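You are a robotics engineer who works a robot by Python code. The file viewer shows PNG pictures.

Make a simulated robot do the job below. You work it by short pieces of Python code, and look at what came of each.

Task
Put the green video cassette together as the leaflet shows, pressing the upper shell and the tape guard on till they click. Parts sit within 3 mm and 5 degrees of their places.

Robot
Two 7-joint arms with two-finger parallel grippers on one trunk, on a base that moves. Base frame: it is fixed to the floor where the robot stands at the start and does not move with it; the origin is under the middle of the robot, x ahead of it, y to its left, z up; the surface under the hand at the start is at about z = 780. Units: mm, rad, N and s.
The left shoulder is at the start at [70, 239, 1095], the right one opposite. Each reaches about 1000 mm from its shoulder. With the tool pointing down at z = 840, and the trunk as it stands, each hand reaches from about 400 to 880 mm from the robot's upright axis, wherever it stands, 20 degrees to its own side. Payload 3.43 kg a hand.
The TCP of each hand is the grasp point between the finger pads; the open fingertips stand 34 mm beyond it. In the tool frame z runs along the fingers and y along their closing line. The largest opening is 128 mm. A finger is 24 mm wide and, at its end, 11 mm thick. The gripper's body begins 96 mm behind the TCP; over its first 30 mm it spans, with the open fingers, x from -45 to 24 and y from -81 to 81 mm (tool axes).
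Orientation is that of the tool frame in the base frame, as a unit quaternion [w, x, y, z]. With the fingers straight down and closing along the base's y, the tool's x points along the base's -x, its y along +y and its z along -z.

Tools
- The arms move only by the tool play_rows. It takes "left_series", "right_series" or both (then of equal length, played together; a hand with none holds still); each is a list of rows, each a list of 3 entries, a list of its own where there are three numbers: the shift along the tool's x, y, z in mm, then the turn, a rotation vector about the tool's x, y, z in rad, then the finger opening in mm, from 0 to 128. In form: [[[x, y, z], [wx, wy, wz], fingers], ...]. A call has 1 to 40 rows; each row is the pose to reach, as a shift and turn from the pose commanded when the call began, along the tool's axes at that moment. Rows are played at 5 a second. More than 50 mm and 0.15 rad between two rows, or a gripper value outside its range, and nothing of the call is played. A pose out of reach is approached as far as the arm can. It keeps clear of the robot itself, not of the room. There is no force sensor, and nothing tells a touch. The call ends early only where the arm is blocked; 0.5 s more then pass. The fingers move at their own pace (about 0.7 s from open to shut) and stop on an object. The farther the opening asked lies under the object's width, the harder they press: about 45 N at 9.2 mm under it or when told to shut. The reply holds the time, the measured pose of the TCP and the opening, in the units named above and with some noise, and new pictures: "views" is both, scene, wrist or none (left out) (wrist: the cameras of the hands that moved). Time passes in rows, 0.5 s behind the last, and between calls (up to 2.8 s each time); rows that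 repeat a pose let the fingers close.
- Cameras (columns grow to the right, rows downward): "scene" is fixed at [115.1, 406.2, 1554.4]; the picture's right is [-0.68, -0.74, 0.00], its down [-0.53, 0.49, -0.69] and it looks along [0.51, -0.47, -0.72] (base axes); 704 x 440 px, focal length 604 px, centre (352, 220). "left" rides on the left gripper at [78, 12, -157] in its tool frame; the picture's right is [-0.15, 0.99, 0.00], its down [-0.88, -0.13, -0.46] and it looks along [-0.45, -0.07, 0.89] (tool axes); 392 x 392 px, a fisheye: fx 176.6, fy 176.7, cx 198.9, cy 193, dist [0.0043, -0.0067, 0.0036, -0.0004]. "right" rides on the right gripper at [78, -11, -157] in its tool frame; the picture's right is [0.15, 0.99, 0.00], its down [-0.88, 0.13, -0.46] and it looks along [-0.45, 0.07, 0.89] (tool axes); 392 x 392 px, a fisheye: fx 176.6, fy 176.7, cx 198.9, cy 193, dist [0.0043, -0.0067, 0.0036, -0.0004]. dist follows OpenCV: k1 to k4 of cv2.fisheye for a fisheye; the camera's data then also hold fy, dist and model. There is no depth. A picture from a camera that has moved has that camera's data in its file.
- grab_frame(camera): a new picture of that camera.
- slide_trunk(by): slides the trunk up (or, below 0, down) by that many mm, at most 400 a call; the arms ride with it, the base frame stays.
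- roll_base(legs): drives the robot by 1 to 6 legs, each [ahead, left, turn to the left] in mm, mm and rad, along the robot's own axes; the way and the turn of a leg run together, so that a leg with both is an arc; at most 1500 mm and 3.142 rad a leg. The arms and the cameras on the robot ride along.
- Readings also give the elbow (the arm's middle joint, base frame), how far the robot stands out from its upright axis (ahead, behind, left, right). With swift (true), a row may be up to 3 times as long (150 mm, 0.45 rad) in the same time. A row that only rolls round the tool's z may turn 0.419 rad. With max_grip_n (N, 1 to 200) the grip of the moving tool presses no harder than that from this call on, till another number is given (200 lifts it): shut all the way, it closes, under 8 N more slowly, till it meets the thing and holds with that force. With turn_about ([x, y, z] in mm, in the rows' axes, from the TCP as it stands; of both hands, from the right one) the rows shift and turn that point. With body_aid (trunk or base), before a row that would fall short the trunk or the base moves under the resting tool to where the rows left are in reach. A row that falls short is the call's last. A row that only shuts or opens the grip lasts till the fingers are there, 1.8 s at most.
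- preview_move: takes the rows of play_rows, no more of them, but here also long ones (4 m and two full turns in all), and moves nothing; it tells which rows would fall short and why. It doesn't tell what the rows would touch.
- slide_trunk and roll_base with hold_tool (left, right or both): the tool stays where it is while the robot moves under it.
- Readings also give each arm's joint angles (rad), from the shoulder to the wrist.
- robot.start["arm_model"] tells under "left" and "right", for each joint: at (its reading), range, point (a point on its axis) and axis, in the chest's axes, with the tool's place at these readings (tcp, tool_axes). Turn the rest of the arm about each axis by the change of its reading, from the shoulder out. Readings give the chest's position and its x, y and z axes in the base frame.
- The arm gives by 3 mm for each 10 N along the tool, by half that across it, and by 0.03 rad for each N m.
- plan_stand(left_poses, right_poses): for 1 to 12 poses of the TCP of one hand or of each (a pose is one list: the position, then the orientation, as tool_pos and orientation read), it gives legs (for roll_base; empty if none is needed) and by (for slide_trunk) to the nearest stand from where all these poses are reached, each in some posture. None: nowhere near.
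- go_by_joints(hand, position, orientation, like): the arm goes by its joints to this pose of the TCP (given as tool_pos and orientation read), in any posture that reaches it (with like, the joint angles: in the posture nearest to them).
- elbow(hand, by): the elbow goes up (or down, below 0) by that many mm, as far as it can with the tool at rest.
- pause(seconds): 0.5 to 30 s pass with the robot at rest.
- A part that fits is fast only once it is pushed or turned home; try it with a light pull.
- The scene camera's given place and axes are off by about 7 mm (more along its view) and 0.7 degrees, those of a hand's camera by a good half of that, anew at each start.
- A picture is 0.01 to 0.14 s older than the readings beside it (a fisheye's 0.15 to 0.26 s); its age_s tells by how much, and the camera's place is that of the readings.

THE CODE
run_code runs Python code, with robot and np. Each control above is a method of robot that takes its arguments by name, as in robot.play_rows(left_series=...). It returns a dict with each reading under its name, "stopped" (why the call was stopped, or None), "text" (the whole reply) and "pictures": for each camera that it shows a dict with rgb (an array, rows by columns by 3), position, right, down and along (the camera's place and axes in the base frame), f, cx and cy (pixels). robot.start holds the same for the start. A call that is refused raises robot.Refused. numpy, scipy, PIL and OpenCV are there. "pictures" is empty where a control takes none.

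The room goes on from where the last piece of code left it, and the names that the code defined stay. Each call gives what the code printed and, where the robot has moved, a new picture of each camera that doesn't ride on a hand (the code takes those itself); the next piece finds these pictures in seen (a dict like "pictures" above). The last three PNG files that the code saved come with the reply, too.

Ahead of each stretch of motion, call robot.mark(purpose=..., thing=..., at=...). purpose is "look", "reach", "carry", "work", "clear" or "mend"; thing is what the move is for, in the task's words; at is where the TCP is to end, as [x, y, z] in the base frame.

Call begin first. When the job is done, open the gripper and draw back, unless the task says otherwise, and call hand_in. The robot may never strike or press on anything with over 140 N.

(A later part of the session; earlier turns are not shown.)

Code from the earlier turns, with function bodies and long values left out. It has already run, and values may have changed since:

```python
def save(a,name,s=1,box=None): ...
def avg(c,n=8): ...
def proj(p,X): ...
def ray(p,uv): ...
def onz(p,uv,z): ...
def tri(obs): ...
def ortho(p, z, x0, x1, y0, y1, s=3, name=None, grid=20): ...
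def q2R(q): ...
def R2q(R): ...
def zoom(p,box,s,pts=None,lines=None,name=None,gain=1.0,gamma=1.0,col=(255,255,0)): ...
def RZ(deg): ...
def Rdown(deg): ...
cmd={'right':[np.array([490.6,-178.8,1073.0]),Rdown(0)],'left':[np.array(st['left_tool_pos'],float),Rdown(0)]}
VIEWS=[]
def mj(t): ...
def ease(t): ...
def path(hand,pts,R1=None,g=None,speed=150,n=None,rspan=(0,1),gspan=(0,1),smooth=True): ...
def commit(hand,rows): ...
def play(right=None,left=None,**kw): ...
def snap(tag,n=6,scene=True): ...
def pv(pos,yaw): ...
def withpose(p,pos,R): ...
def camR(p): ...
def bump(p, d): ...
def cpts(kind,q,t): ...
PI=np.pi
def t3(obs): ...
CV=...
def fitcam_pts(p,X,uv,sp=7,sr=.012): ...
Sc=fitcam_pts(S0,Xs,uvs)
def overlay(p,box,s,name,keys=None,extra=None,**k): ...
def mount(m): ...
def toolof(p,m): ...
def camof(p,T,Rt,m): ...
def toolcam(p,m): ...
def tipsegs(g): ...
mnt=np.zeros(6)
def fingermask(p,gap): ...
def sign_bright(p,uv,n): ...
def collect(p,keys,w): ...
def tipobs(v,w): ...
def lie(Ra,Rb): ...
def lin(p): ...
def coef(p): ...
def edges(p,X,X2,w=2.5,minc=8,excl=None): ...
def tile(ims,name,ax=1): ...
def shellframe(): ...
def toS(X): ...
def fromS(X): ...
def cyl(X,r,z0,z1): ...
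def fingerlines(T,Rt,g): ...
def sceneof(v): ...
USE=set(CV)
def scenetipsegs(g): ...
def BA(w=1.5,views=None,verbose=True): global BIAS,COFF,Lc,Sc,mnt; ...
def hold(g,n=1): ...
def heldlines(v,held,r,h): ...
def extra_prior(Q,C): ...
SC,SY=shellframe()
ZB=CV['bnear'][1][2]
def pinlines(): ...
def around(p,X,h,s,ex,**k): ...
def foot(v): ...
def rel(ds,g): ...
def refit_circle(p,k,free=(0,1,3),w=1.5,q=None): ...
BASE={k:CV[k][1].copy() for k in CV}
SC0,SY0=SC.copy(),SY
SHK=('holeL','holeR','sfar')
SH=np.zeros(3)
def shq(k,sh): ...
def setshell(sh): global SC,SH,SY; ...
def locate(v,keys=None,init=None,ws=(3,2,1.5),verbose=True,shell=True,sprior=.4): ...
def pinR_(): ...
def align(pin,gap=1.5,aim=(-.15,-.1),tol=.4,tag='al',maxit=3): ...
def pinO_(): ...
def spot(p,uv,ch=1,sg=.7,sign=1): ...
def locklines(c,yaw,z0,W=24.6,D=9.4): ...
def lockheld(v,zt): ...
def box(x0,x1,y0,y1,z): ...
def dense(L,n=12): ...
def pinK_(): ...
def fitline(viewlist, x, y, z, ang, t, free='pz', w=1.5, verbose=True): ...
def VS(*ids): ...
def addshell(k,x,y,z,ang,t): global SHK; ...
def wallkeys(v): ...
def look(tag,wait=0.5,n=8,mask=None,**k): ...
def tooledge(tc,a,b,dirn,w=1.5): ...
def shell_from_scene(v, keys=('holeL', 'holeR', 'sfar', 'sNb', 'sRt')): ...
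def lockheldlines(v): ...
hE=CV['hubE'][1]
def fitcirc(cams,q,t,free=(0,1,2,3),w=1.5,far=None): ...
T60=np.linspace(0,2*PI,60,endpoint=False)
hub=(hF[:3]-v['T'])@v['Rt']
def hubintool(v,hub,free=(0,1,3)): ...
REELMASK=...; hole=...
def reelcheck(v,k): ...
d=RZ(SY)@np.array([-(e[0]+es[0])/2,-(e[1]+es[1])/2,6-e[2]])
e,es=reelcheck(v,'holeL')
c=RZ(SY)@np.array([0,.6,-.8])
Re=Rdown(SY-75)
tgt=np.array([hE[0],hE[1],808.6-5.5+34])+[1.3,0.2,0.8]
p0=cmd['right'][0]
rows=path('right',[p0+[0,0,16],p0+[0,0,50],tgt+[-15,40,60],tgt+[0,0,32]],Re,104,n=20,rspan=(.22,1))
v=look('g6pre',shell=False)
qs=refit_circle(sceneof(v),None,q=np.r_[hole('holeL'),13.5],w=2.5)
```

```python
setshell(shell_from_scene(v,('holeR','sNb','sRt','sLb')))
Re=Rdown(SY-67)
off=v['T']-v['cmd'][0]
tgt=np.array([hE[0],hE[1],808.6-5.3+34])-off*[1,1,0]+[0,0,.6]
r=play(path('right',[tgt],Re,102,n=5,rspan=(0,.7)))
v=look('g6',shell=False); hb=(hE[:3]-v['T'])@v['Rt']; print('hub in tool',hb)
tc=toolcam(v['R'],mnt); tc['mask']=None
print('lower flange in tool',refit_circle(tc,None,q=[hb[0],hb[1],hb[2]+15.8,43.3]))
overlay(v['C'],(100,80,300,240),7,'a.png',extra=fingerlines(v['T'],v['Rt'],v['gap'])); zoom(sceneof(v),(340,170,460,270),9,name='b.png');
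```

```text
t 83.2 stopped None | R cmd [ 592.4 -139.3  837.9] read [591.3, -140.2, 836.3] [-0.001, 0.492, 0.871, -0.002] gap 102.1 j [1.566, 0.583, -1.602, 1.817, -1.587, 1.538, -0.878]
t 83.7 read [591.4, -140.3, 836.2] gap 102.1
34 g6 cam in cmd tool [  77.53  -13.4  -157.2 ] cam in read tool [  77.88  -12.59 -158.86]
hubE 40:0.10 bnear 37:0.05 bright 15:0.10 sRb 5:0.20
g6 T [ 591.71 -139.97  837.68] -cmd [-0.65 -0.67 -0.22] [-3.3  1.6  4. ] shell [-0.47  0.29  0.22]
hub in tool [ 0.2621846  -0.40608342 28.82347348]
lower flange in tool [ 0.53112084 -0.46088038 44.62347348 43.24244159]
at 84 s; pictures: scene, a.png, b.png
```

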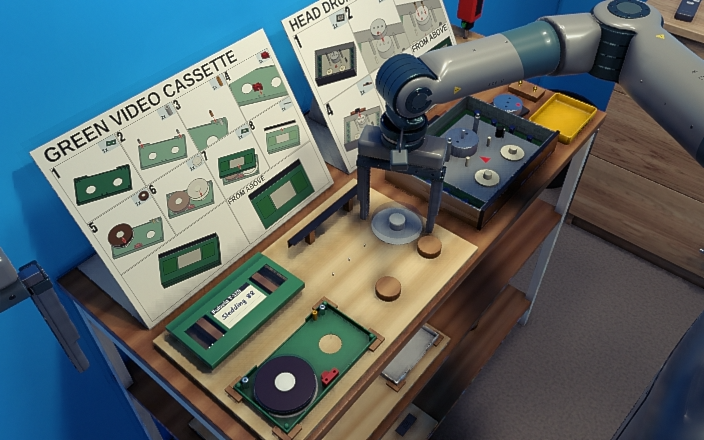

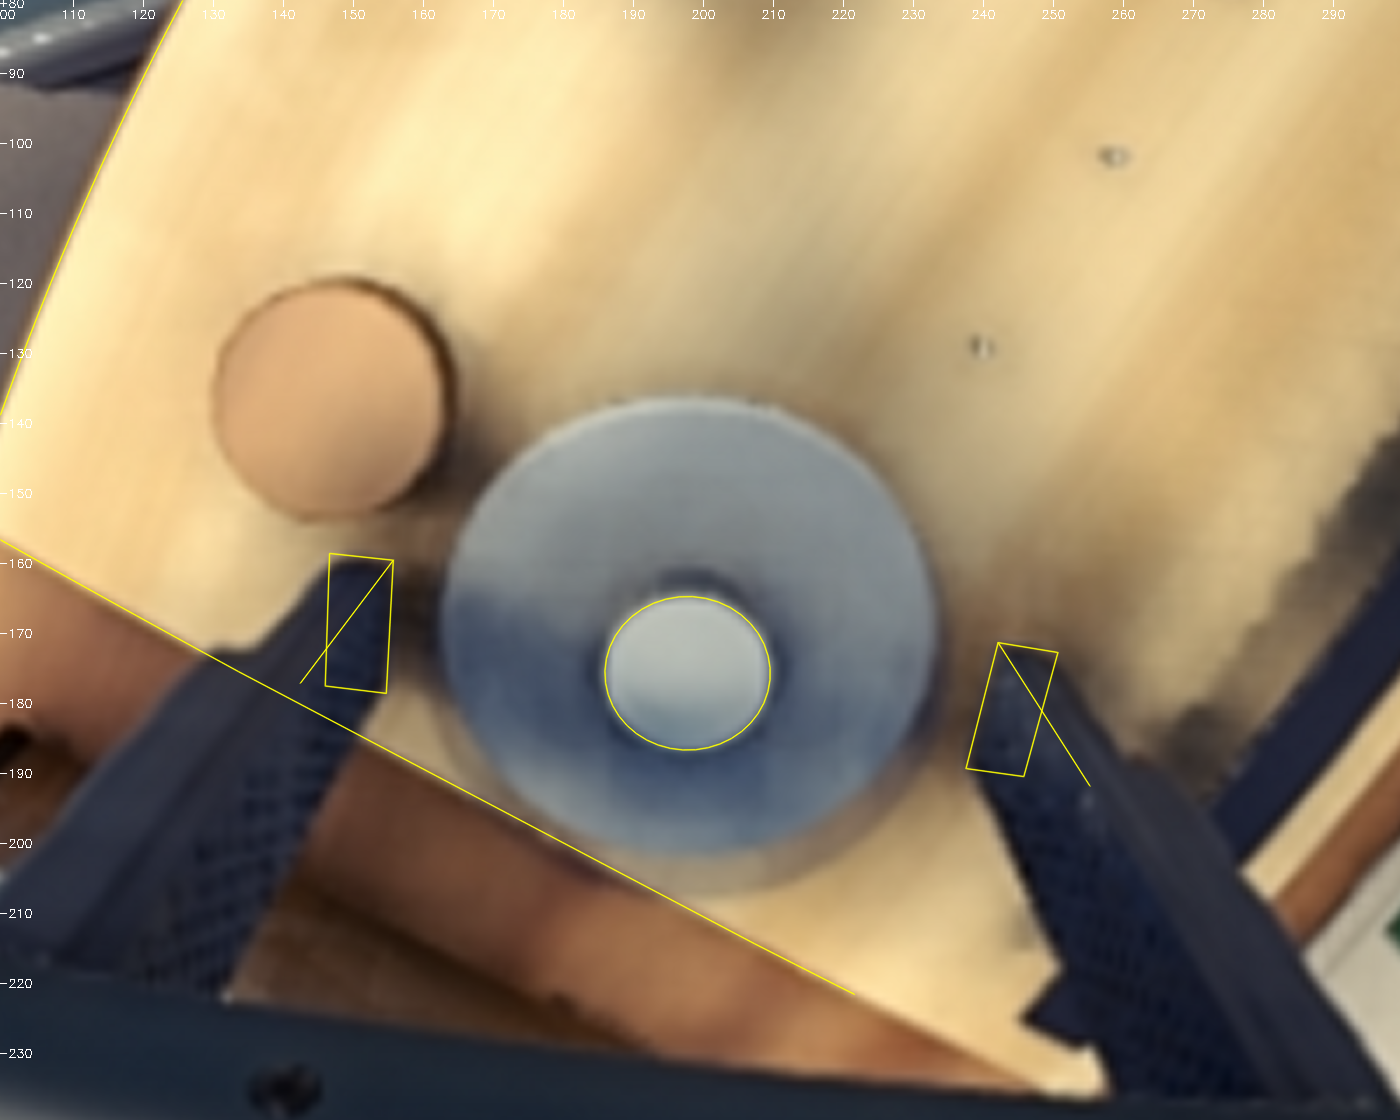

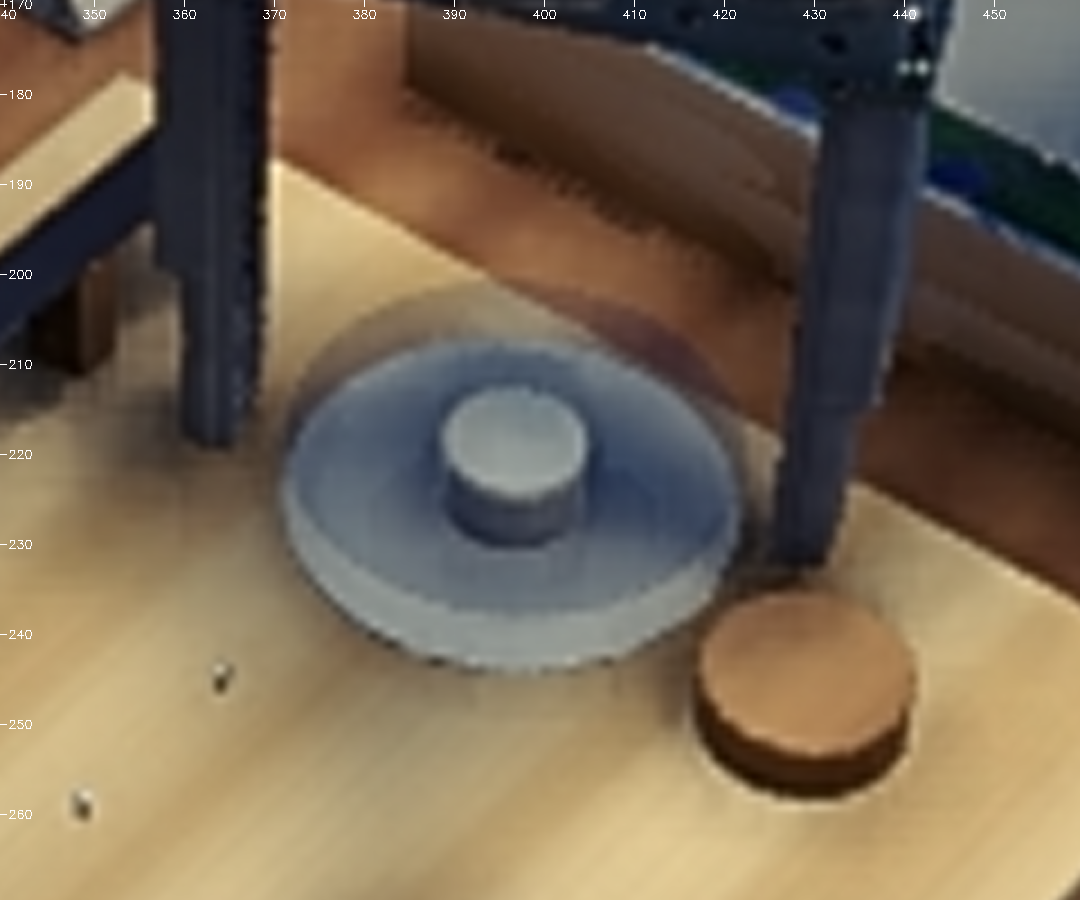

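```python
c=Re@np.array([.3,-.3,0])
r=play(rel([c],100)+rel([c],0)*5,max_grip_n=15)
v=look('g6c',shell=False); vg=v; hub=(hE[:3]-v['T'])@v['Rt']; print('hub in tool',hub,hubintool(v,hub))
USE.discard('hubE')
if 80<r['right_finger_gap']<92:
    tgt=hole('holeR')+[0,0,21]-Re@hub+[1.2,0.3,0.5]
    robot.mark(purpose='carry',thing='empty reel into the right hole',at=(tgt-[0,0,20]).tolist())
    p0=cmd['right'][0]
    r=play(path('right',[p0+[0,0,42],tgt+[8,-20,20],tgt],Re,0,n=14))
    USE.discard('holeR')
    v=look('h6',mask=REELMASK,shell=False); e,es=reelcheck(v,'holeR')
    overlay(v['C'],(60,0,392,260),5,'a.png'); zoom(sceneof(v),(250,280,400,430),7,name='b.png')
```

```text
t 86.7 stopped None | R cmd [ 592.  -139.2  837.9] read [590.5, -138.9, 838.0] [-0.001, 0.493, 0.87, -0.001] gap 85.9 j [1.564, 0.583, -1.6, 1.82, -1.587, 1.538, -0.874]
t 87.2 read [590.5, -138.9, 838.0] gap 85.9
35 g6c cam in cmd tool [  77.97  -12.77 -158.6 ] cam in read tool [  77.08  -12.15 -158.41]
hubE 37:0.05 bnear 37:0.05 bright 17:0.10 sRb 6:0.17
g6c T [ 591.08 -139.93  837.93] -cmd [-0.87 -0.73  0.03] [0.8 1.8 2.2] shell [-0.47  0.29  0.22]
hub in tool [-0.20448229  0.05852539 29.06867172] [-7.88366423e-02  8.83839180e-03  2.90686717e+01  1.33666662e+01]
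t 90.4 stopped None | R cmd [491.8  99.5 859.6] read [488.9, 98.9, 858.8] [-0.001, 0.493, 0.87, -0.001] gap 85.9 j [1.604, 0.08, -1.583, 1.791, -1.545, 1.553, -0.403]
t 90.9 read [488.8, 99.0, 858.6] gap 85.9
36 h6 cam in cmd tool [  78.74  -15.08 -157.93] cam in read tool [  77.75  -12.68 -158.81]
bnear 31:0.10 labN 14:0.05 labL 8:0.08 sfar 15:0.15 sNt 22:0.05 sLt 14:0.05
h6 T [489.06 100.14 858.98] -cmd [-2.76  0.61 -0.59] [0.8 2.5 1.5] shell [-0.47  0.29  0.22]
hub in tool [ 0.33 -0.17 29.07 13.15] hub-hole [-1.91  1.55 20.91] scene [-0.88  0.53 20.91]
at 91 s; pictures: scene, a.png, b.png
```

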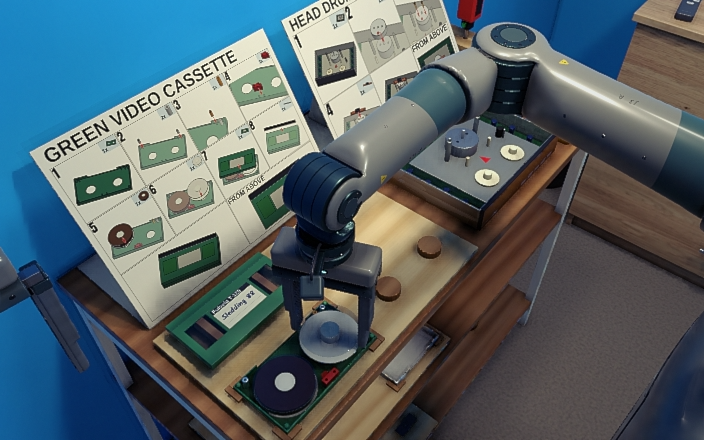

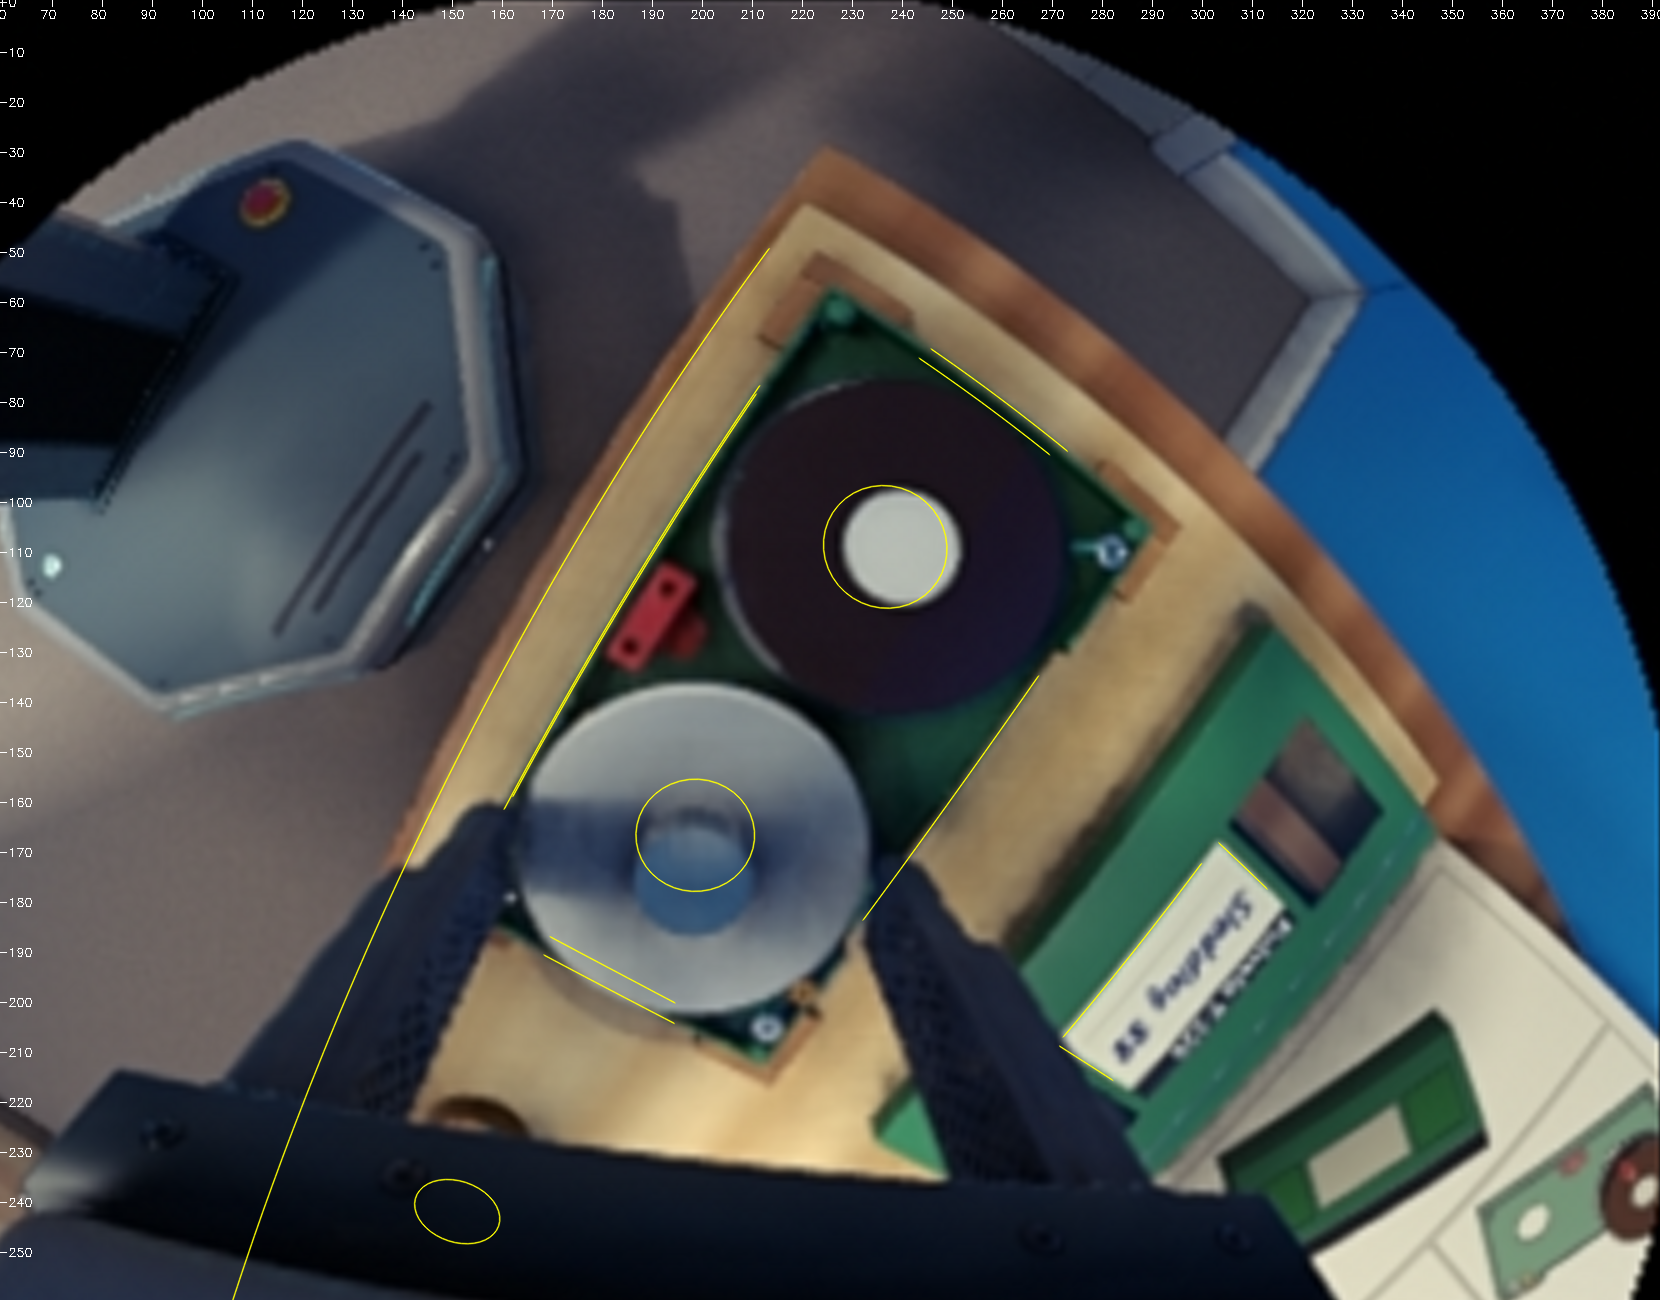

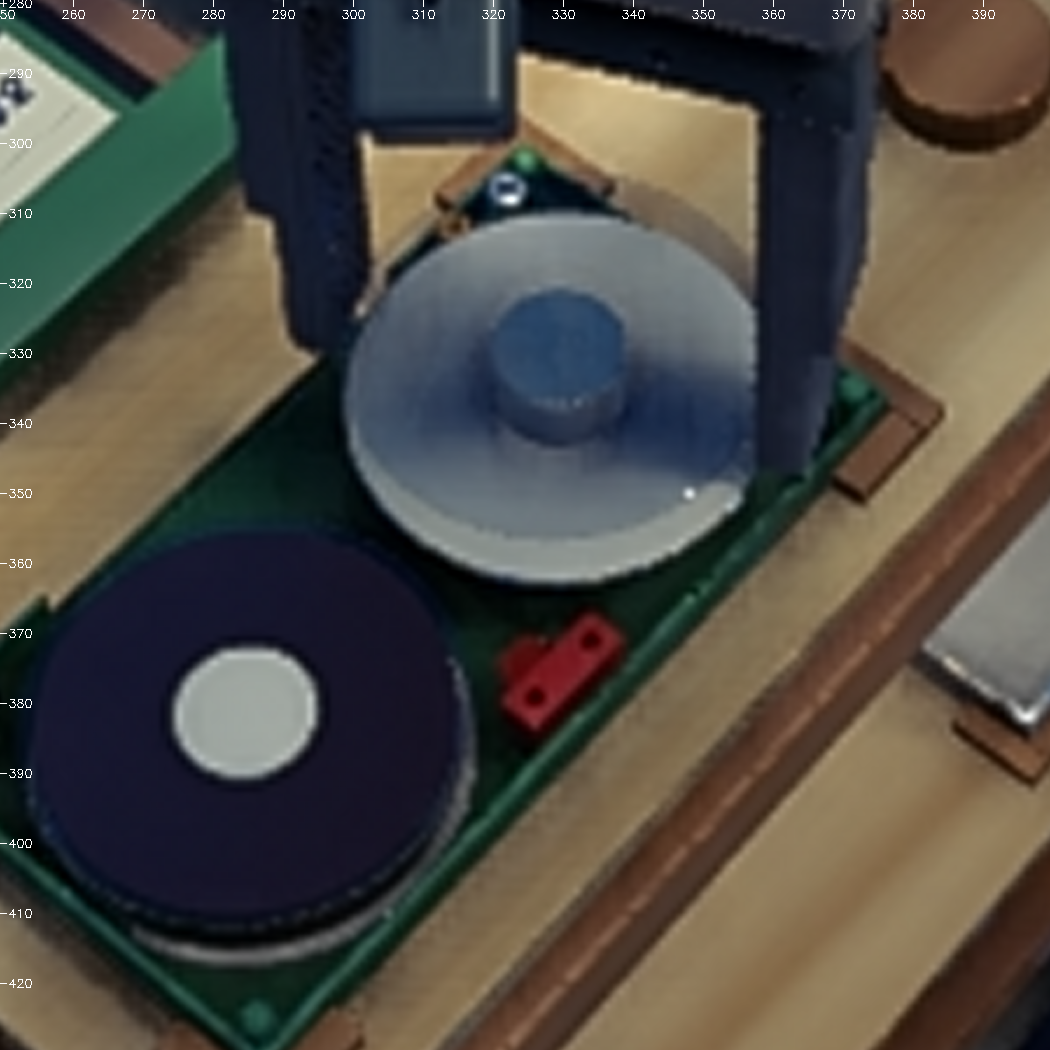

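```python
qF=fitcirc([sceneof(v),v['C']],np.r_[hole('holeL'),13.5],T60,w=2); print(toS(qF[:3]))
keep=SH.copy(); xs=toS(qF[:3]); setshell([0,0,0]); CV['hubL']=['c',np.r_[fromS(xs),qF[3]],np.linspace(0,2*PI,40,endpoint=False)]; BASE['hubL']=CV['hubL'][1].copy(); SHK=tuple(set(SHK)|{'hubL'}); setshell(keep); USE.add('hubL')
def reelcheck2(v,k='holeR'):
    tc=toolcam(v['R'],mnt); tc['mask']=None
    q=refit_circle(tc,None,q=[0,0,hub[2]+15.8,43.3],w=2); X=v['T']+v['Rt']@q[:3]
    qs=refit_circle(sceneof(v),None,q=np.r_[X,43.3],w=2.5); H=hole(k)-[0,0,15.8]
    e=(X-H)@RZ(SY); es=(qs[:3]-H)@RZ(SY); print('flange in tool',np.round(q,2),'flange-hole',np.round(e,2),'scene',np.round(es,2),round(qs[3],2)); return e,es
e,es=reelcheck2(v)
d=RZ(SY)@np.array([-(e[0]+es[0])/2,-(e[1]+es[1])/2,6.5-e[2]])
p0=cmd['right'][0]
r=play(path('right',[p0+d*[1,1,.3],p0+d],None,0,n=4))
v=look('h6b',mask=REELMASK,shell=False); e,es=reelcheck2(v)
```

```text
[477.87 190.52 809.26  13.44] [(60, 0.14), (60, 0.1)]
[-1.37670282e-01  4.61123887e+01  8.09263896e+02]
flange in tool [ 0.1  -0.   44.87 43.27] flange-hole [-1.7   1.43 20.91] scene [-1.55  1.27 20.91] 43.64
t 92.3 stopped None | R cmd [493.6  98.4 845.2] read [492.7, 97.0, 843.0] [0.0, 0.493, 0.87, 0.0] gap 85.9 j [1.581, 0.084, -1.6, 1.785, -1.569, 1.538, -0.41]
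t 92.8 read [492.7, 97.1, 842.8] gap 85.9
37 h6b cam in cmd tool [  78.09  -14.17 -155.94] cam in read tool [  78.86  -13.18 -158.21]
bnear 32:0.05 labN 14:0.05 labL 8:0.10 sfar 12:0.15 sNt 26:0.15 sLt 14:0.10 hubL 40:0.06
h6b T [491.66  98.89 843.31] -cmd [-1.95  0.48 -1.85] [0.2 1.8 1.6] shell [-0.47  0.29  0.22]
flange in tool [ 0.08  0.05 44.87 43.26] flange-hole [ 0.78 -0.19  5.24] scene [ 0.88 -0.53  5.24] 43.59
at 93 s; pictures: scene
```

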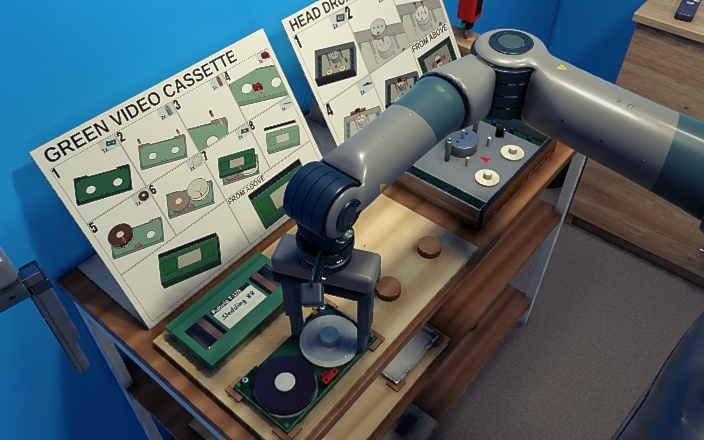

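```python
c=RZ(SY)@np.array([-.7,.3,0])
r=play(rel([c*.7+[0,0,-.5],c+[0,0,-1.8],c+[0,0,-3.8],c+[0,0,-5.4]],0))
v=look('i6',mask=REELMASK,shell=False); e,es=reelcheck2(v)
# upper shell and guard, measured from the pictures so far
ortho(Sc,813.7,560,700,40,270,6,'a.png',grid=10); ortho(VIEWS[36]['C'],813.7,560,700,40,270,6,'b.png',grid=10);
```

```text
t 93.9 stopped None | R cmd [492.9  98.6 839.8] read [491.8, 98.1, 838.4] [-0.001, 0.493, 0.87, -0.001] gap 85.9 j [1.576, 0.08, -1.606, 1.784, -1.576, 1.534, -0.41]
t 94.4 read [491.8, 98.1, 838.3] gap 85.9
38 i6 cam in cmd tool [  78.64  -13.34 -157.64] cam in read tool [  78.92  -12.77 -158.86]
bnear 31:0.10 labN 14:0.08 labL 8:0.11 sfar 11:0.10 sNt 23:0.11 sLt 14:0.08 hubL 40:0.05
i6 T [491.16  99.97 839.  ] -cmd [-1.73  1.36 -0.76] [-0.4  2.9  1.2] shell [-0.47  0.29  0.22]
flange in tool [ 0.08  0.05 44.87 43.26] flange-hole [0.38 0.92 0.93] scene [0.8  0.56 0.93] 43.42
at 94 s; pictures: scene, a.png, b.png
```

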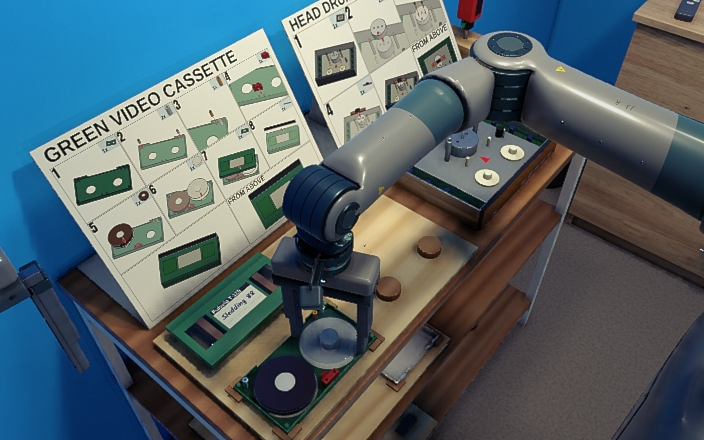

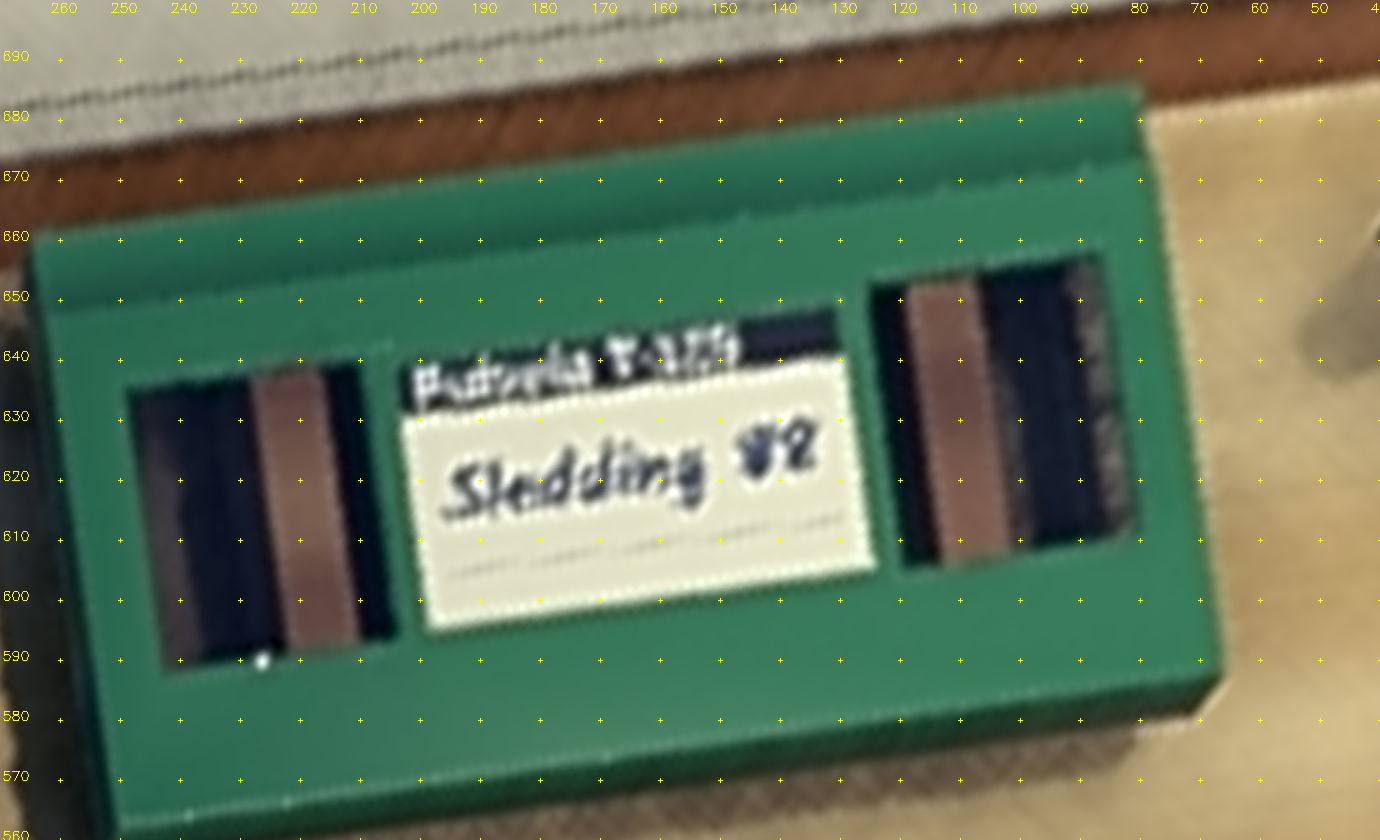

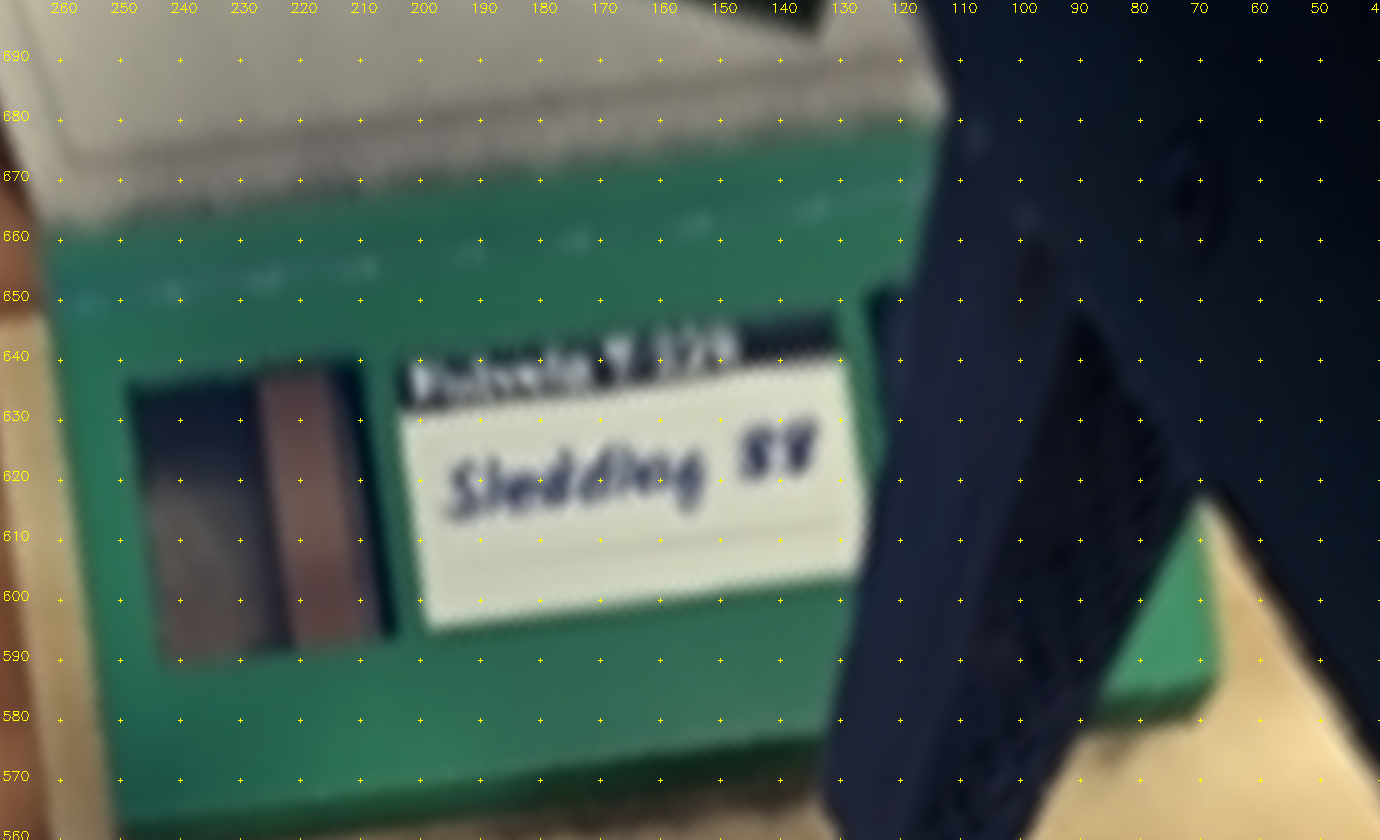

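```python
keep=SH.copy(); setshell([0,0,0])
for uvb,uvt in(((149.5,329),(30,152.5)),((333.6,182),(262.6,28.4))):
    b=toS(onz(Sc,uvb,780)); d=ray(Sc,uvt)@RZ(SY); o=toS(Sc['position']); tt=(b[1]-o[1])/d[1]; print('leaflet',np.round(b),np.round(o+tt*d))
Z0=np.zeros(3)
def VZ(*ids): return [(VIEWS[i]['C'],Z0) for i in ids]
print(toS([564,251,813.5]),toS([587,66.5,813.5]),toS([661,264,813.5]),toS([686,80,813.5]))
SZ=[(Sc,Z0)]
print('near top'); fitline(SZ+VZ(3,4,6,7,36,37),94,0,813.5,90,np.linspace(-70,60,40),'pza')
print('near bottom'); fitline(SZ+VZ(3,4,6,7,36,37),94,0,801.5,90,np.linspace(-70,60,40),'pza')
print('far'); fitline(SZ+VZ(0,1,36,37),194.5,0,811.5,90,np.linspace(-20,80,30),'pa')
print('left top'); fitline(VZ(0,1,3,36,37,38),140,94,813.5,0,np.linspace(-40,20,20),'pz')
print('right top'); fitline(SZ+VZ(6,7,8,22,18),140,-93,813.5,0,np.linspace(-40,10,20),'pz')
print('label',toS(CV['labL'][1][:3]),toS(CV['labR'][1][:3]),toS(CV['labN'][1][:3]),np.degrees(CV['labL'][1][3])-SY)
setshell(keep)
```

```text
leaflet [228. 103. 780.] [ 377.  103. 1042.]
leaflet [ 230. -321.  780.] [ 381. -321. 1040.]
[ 93.08781469  94.46784801 813.5       ] [ 90.39056966 -91.44066408 813.5       ] [190.95369608  93.94894621 813.5       ] [190.30633459 -91.74052824 813.5       ]
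near top
[90.93  0.  ] 813.91 0.034 [(40, 0.05), (40, 0.03), (40, -0.02), (31, -0.16), (30, -0.0), (21, -0.0), (21, 0.0)]
near bottom
[91.48  0.  ] 800.81 -0.164 [(40, -0.0), (40, -0.0), (33, -0.06), (24, 0.26), (20, 0.05), (9, -0.05), (12, -0.05)]
far
[192.85   0.  ] 811.5 -0.252 [(30, 0.35), (30, -0.85), (30, -0.05)]
left top
[140.    94.39] 814.69 0.0 [(16, 0.39), (20, 0.75), (19, -0.57), (20, 0.03), (20, 0.02), (20, -0.05)]
right top
[140.   -92.34] 814.26 0.0 [(20, 0.0), (13, -0.1), (10, 0.05), (8, 0.05)]
label [112.44777563  37.94351714 813.68951941] [113.06265834 -36.76676321 813.67097428] [116.83458755  36.2187639  813.67961169] 0.09525304520491318
at 94 s; pictures: none, as the robot has not moved
```

```python
c=RZ(SY)@np.array([-.5,-.6,-.7])
r=play(rel([c,c],0))
robot.mark(purpose='clear',thing='empty reel',at=(cmd['right'][0]+[0,0,30]).tolist())
r=play(hold(98))
keep=SH.copy(); setshell([0,0,0]); UC=fromS([141.6,0.7,813.8]); setshell(keep); UY=SY0+.05
Ru=Rdown(UY-90)
tgt=UC+[0,0,-9+34]+[1.5,-0.3,0.7]
robot.mark(purpose='reach',thing='upper shell',at=tgt.tolist())
p0=cmd['right'][0]
rows=path('right',[p0+[0,0,14],p0+[0,0,40],tgt+[0,0,42],tgt+[0,0,16],tgt],Ru,117,n=13,rspan=(.2,.72),gspan=(.25,.6))
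print(robot.preview_move(right_series=rows)['text'])
r=play(rows)
v=look('g7',shell=False); print('upper shell in tool',(UC-v['T'])@v['Rt'])
overlay(v['C'],(0,0,392,270),4.5,'a.png'); zoom(sceneof(v),(150,230,400,440),6,name='b.png');
```

```text
t 94.9 stopped None | R cmd [492.5  98.  839.1] read [491.5, 97.7, 838.4] [-0.002, 0.493, 0.87, 0.0] gap 85.9 j [1.574, 0.082, -1.606, 1.785, -1.576, 1.534, -0.408]
t 95.5 stopped None | R cmd [492.5  98.  839.1] read [491.5, 97.6, 837.8] [-0.001, 0.493, 0.87, -0.001] gap 97.5 j [1.576, 0.084, -1.606, 1.787, -1.574, 1.536, -0.408]
every row is in reach
t 98.5 stopped None | R cmd [626.5 164.5 839.5] read [625.6, 166.2, 837.8] [0.001, 0.656, 0.755, -0.001] gap 116.8 j [1.573, -0.14, -1.606, 1.131, -1.559, 1.538, -0.443]
t 99.0 read [625.3, 165.8, 837.5] gap 116.8
39 g7 cam in cmd tool [  78.96  -13.15 -156.9 ] cam in read tool [  77.31  -11.88 -159.03]
bnear 33:0.20 labN 15:0.20 labL 8:0.14 labR 8:0.22 sfar 10:0.90 sNt 30:0.25 hubL 40:0.10
g7 T [626.18 167.75 838.99] -cmd [-0.31  3.22 -0.51] [-2.  -0.8  0.2] shell [-0.47  0.29  0.22]
upper shell in tool [-2.67686508 -1.59363381 25.19898993]
at 99 s; pictures: scene, a.png, b.png
```

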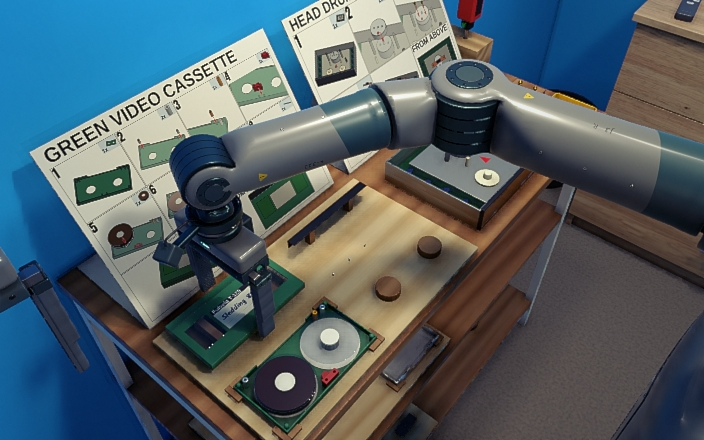

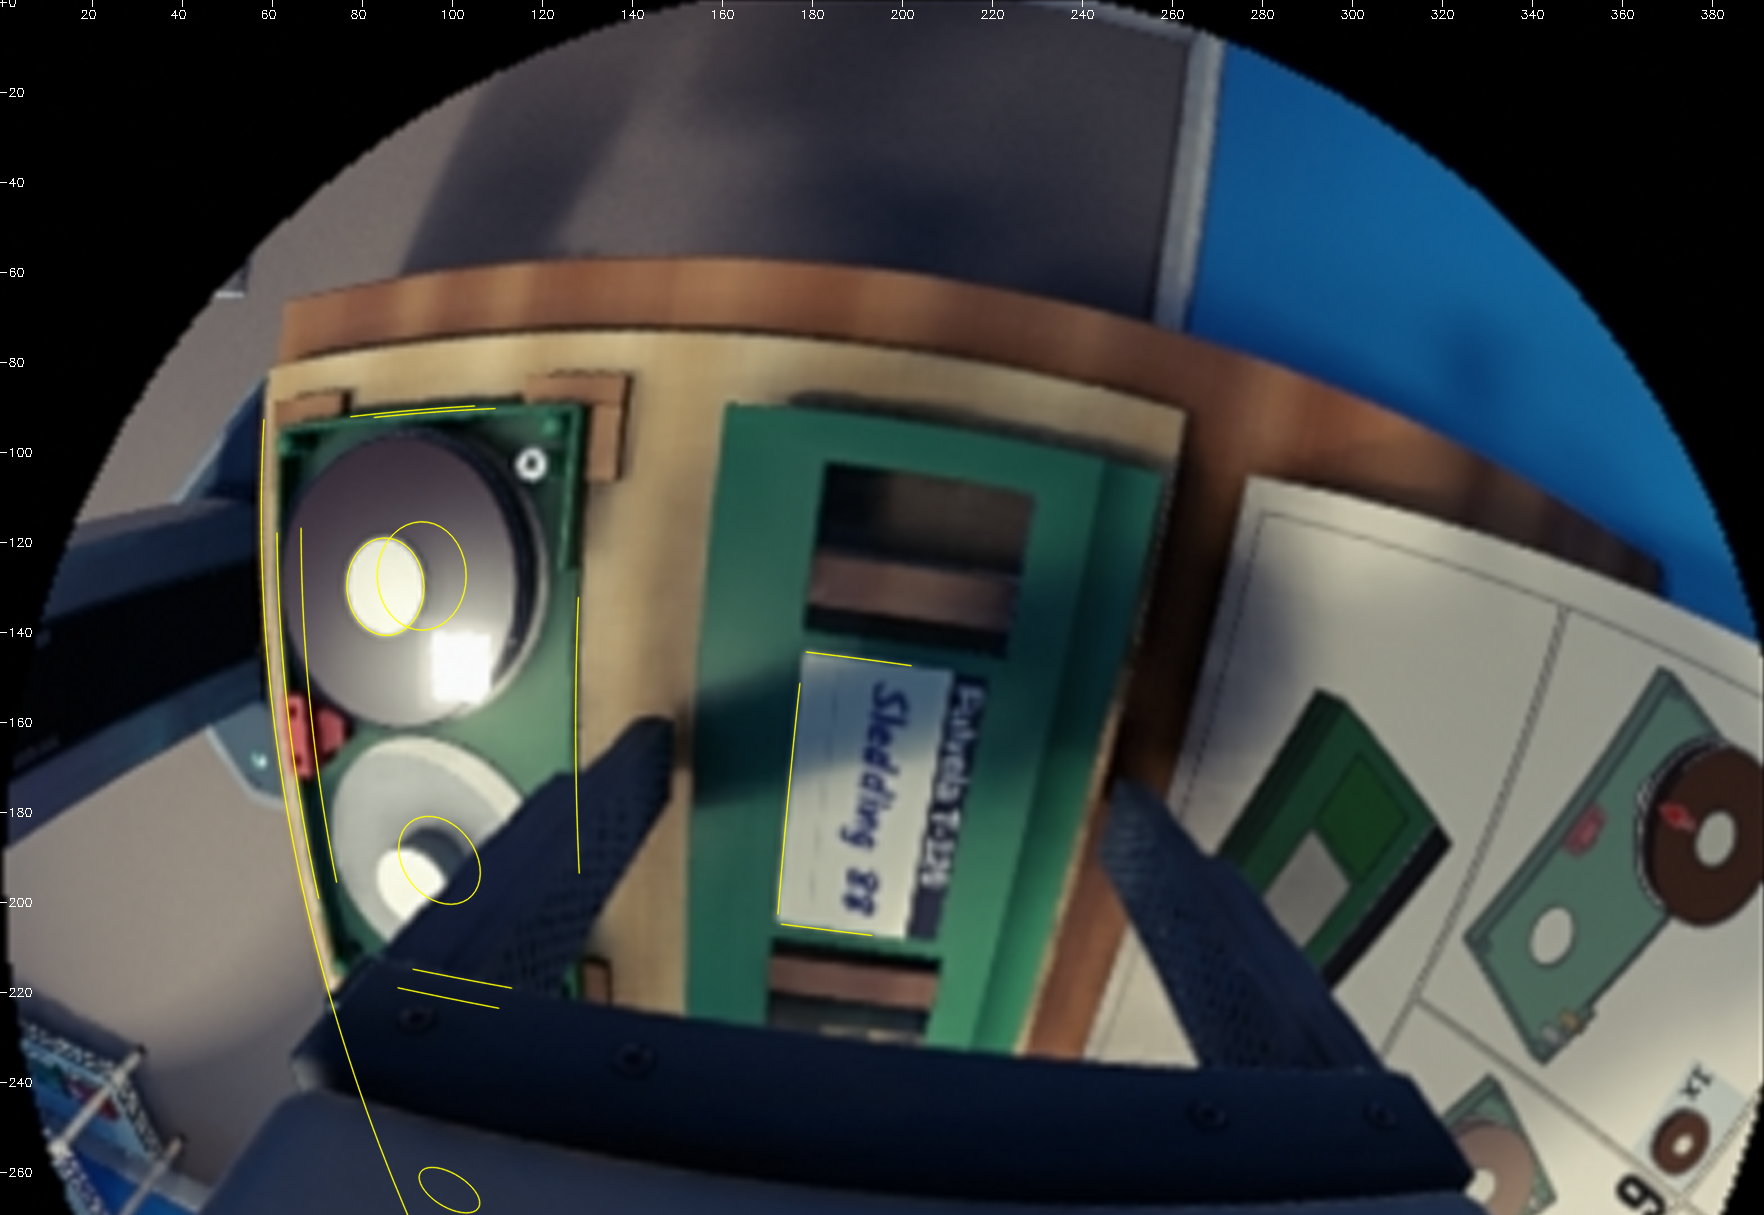

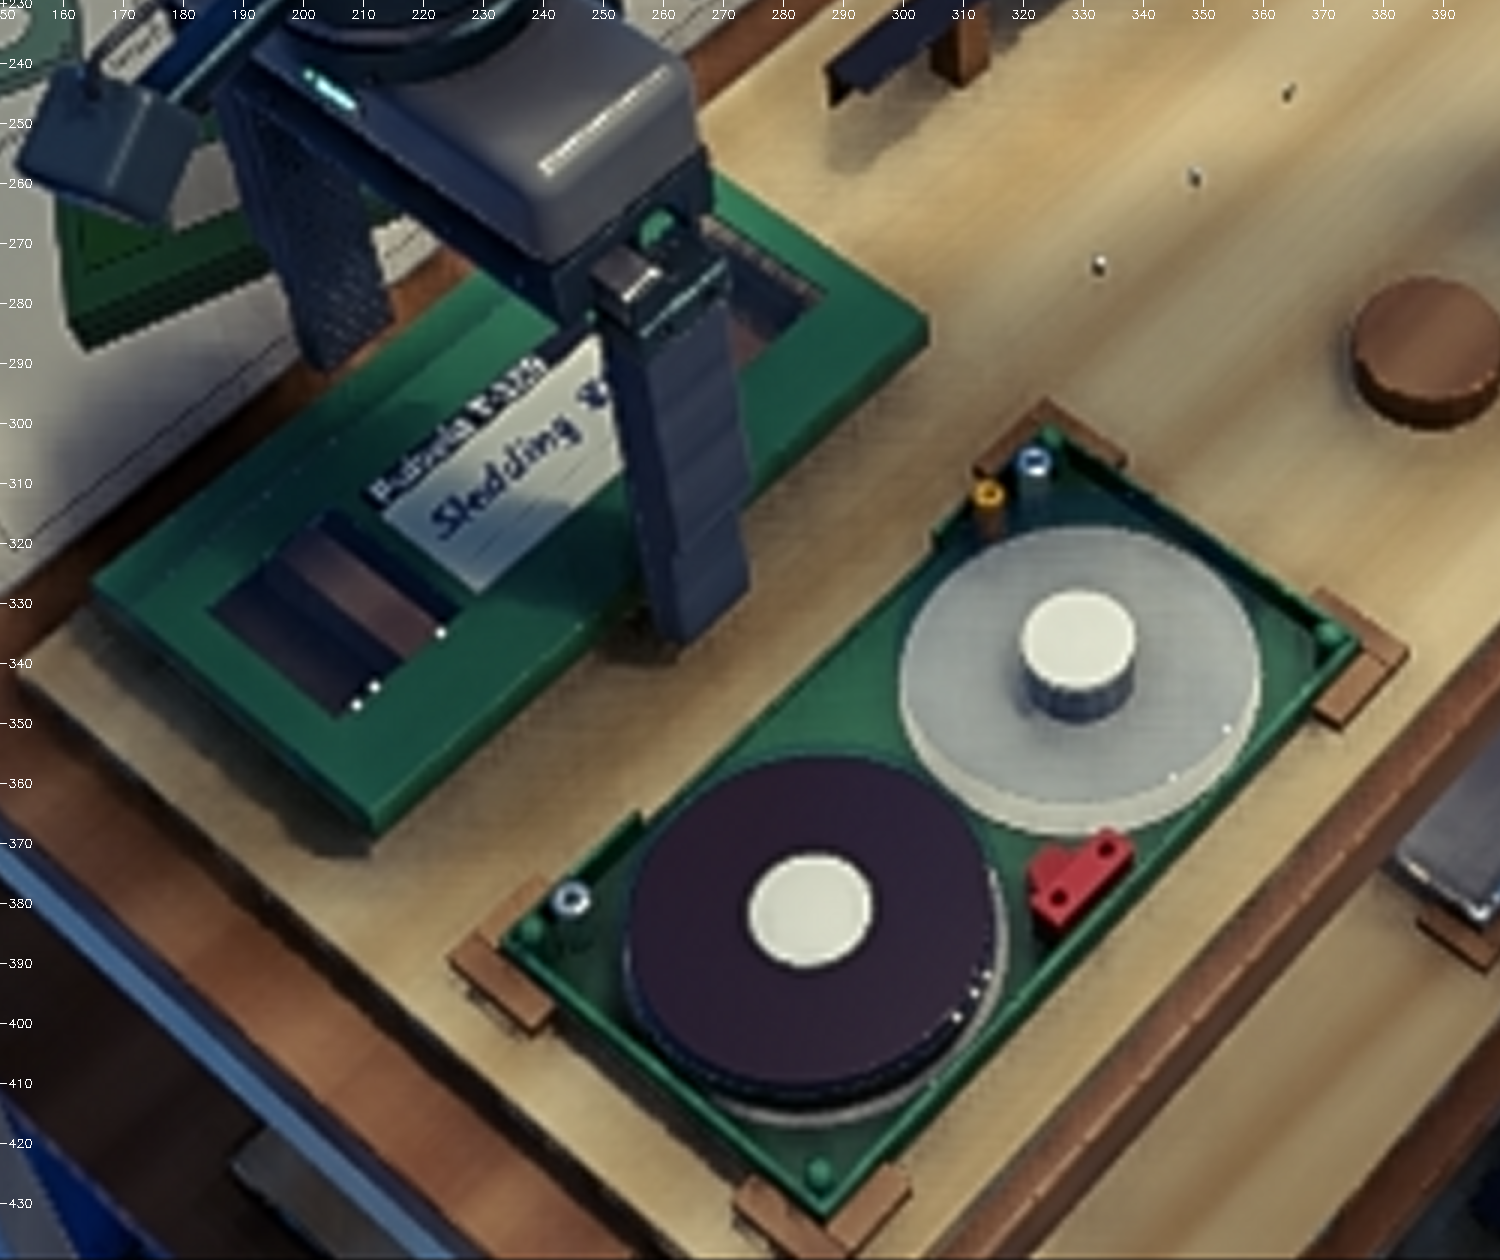

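```python
print('shell',shell_from_scene(v,('sNb','sRt','sLb','sfar')),SH)
qE=refit_circle(sceneof(v),None,q=np.r_[hole('holeR')[:2],809.2,13.5],w=2); print('empty hub (scene)',toS(qE[:3]))
qE2=fitcirc([sceneof(v),v['C']],np.r_[hole('holeR')[:2],809.2,13.5],T60,w=2); print(toS(qE2[:3]))
keep=SH.copy(); setshell([0,0,0])
print(toS([400,248,ZB]))
b,z,a=fitline(VZ(6,7,8,25,30,36,37,38),-20,114.5,ZB,0,np.r_[np.linspace(-42,-36,3),np.linspace(-10,100,25)],'p',w=2.5)
CV['bleft']=['l',np.r_[fromS([b[0],b[1],ZB]),np.radians(SY0)],np.linspace(-42,205,50)]
print(toS(onz(Sc,(300,222),ZB)),toS(onz(Sc,(350,180),ZB)))
b,z,a=fitline(SZ+VZ(1,33,34,18),203,-200,ZB,90,np.linspace(-130,90,40),'pa',w=2.5)
CV['bfar']=['l',np.r_[fromS([b[0],b[1],ZB]),np.radians(SY0+90)+a],np.linspace(-130,305,70)]
addshell('sFb',52.7,0,ZB,90,np.linspace(-42,42,20))
setshell(keep)
USE|={'bleft','bfar'}; USE.discard('sfar')
v['use']=set(USE)|{'sLt','sNt','sFb'}; locate(v,shell=False); print('upper shell in tool',(UC-v['T'])@v['Rt'])
overlay(v['C'],(40,50,300,250),6,'a.png',keys=v['use']);
```

```text
shell [-0.47597356  0.25943282 -0.00048452] [-4.65869401e-01  2.87863502e-01  2.16331029e-04]
empty hub (scene) [ 3.09590843e-01 -4.62567262e+01  8.09200000e+02]
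[495.39  95.62 800.78  13.57] [(60, 0.05)]
[  4.09126926 -50.29679156 800.77819386]
[-69.75535846 114.14272948 789.23543058]
[-20.   115.01] 789.24 0.0 [(21, -0.25), (20, -0.2), (20, -0.33), (18, -0.08), (10, -0.15), (28, 0.25), (28, 0.2), (28, 0.2)]
[ 200.62572759 -198.29735481  789.23543058] [ 203.23731885 -337.26656934  789.23543058]
[ 202.61 -200.  ] 789.24 -0.036 [(40, -0.1), (31, 0.2), (27, -0.05)]
bnear 33:0.25 labN 15:0.19 labL 8:0.10 labR 8:0.30 sNt 30:0.23 hubL 40:0.10 bleft 49:0.06 bfar 14:0.12 sFb 8:0.05
g7 T [626.19 167.88 838.82] -cmd [-0.3   3.35 -0.68] [-4.3 -0.5  1.6] shell [-0.47  0.29  0.22]
upper shell in tool [-2.74518328 -1.61040057 25.03582819]
at 99 s; pictures: a.png
```

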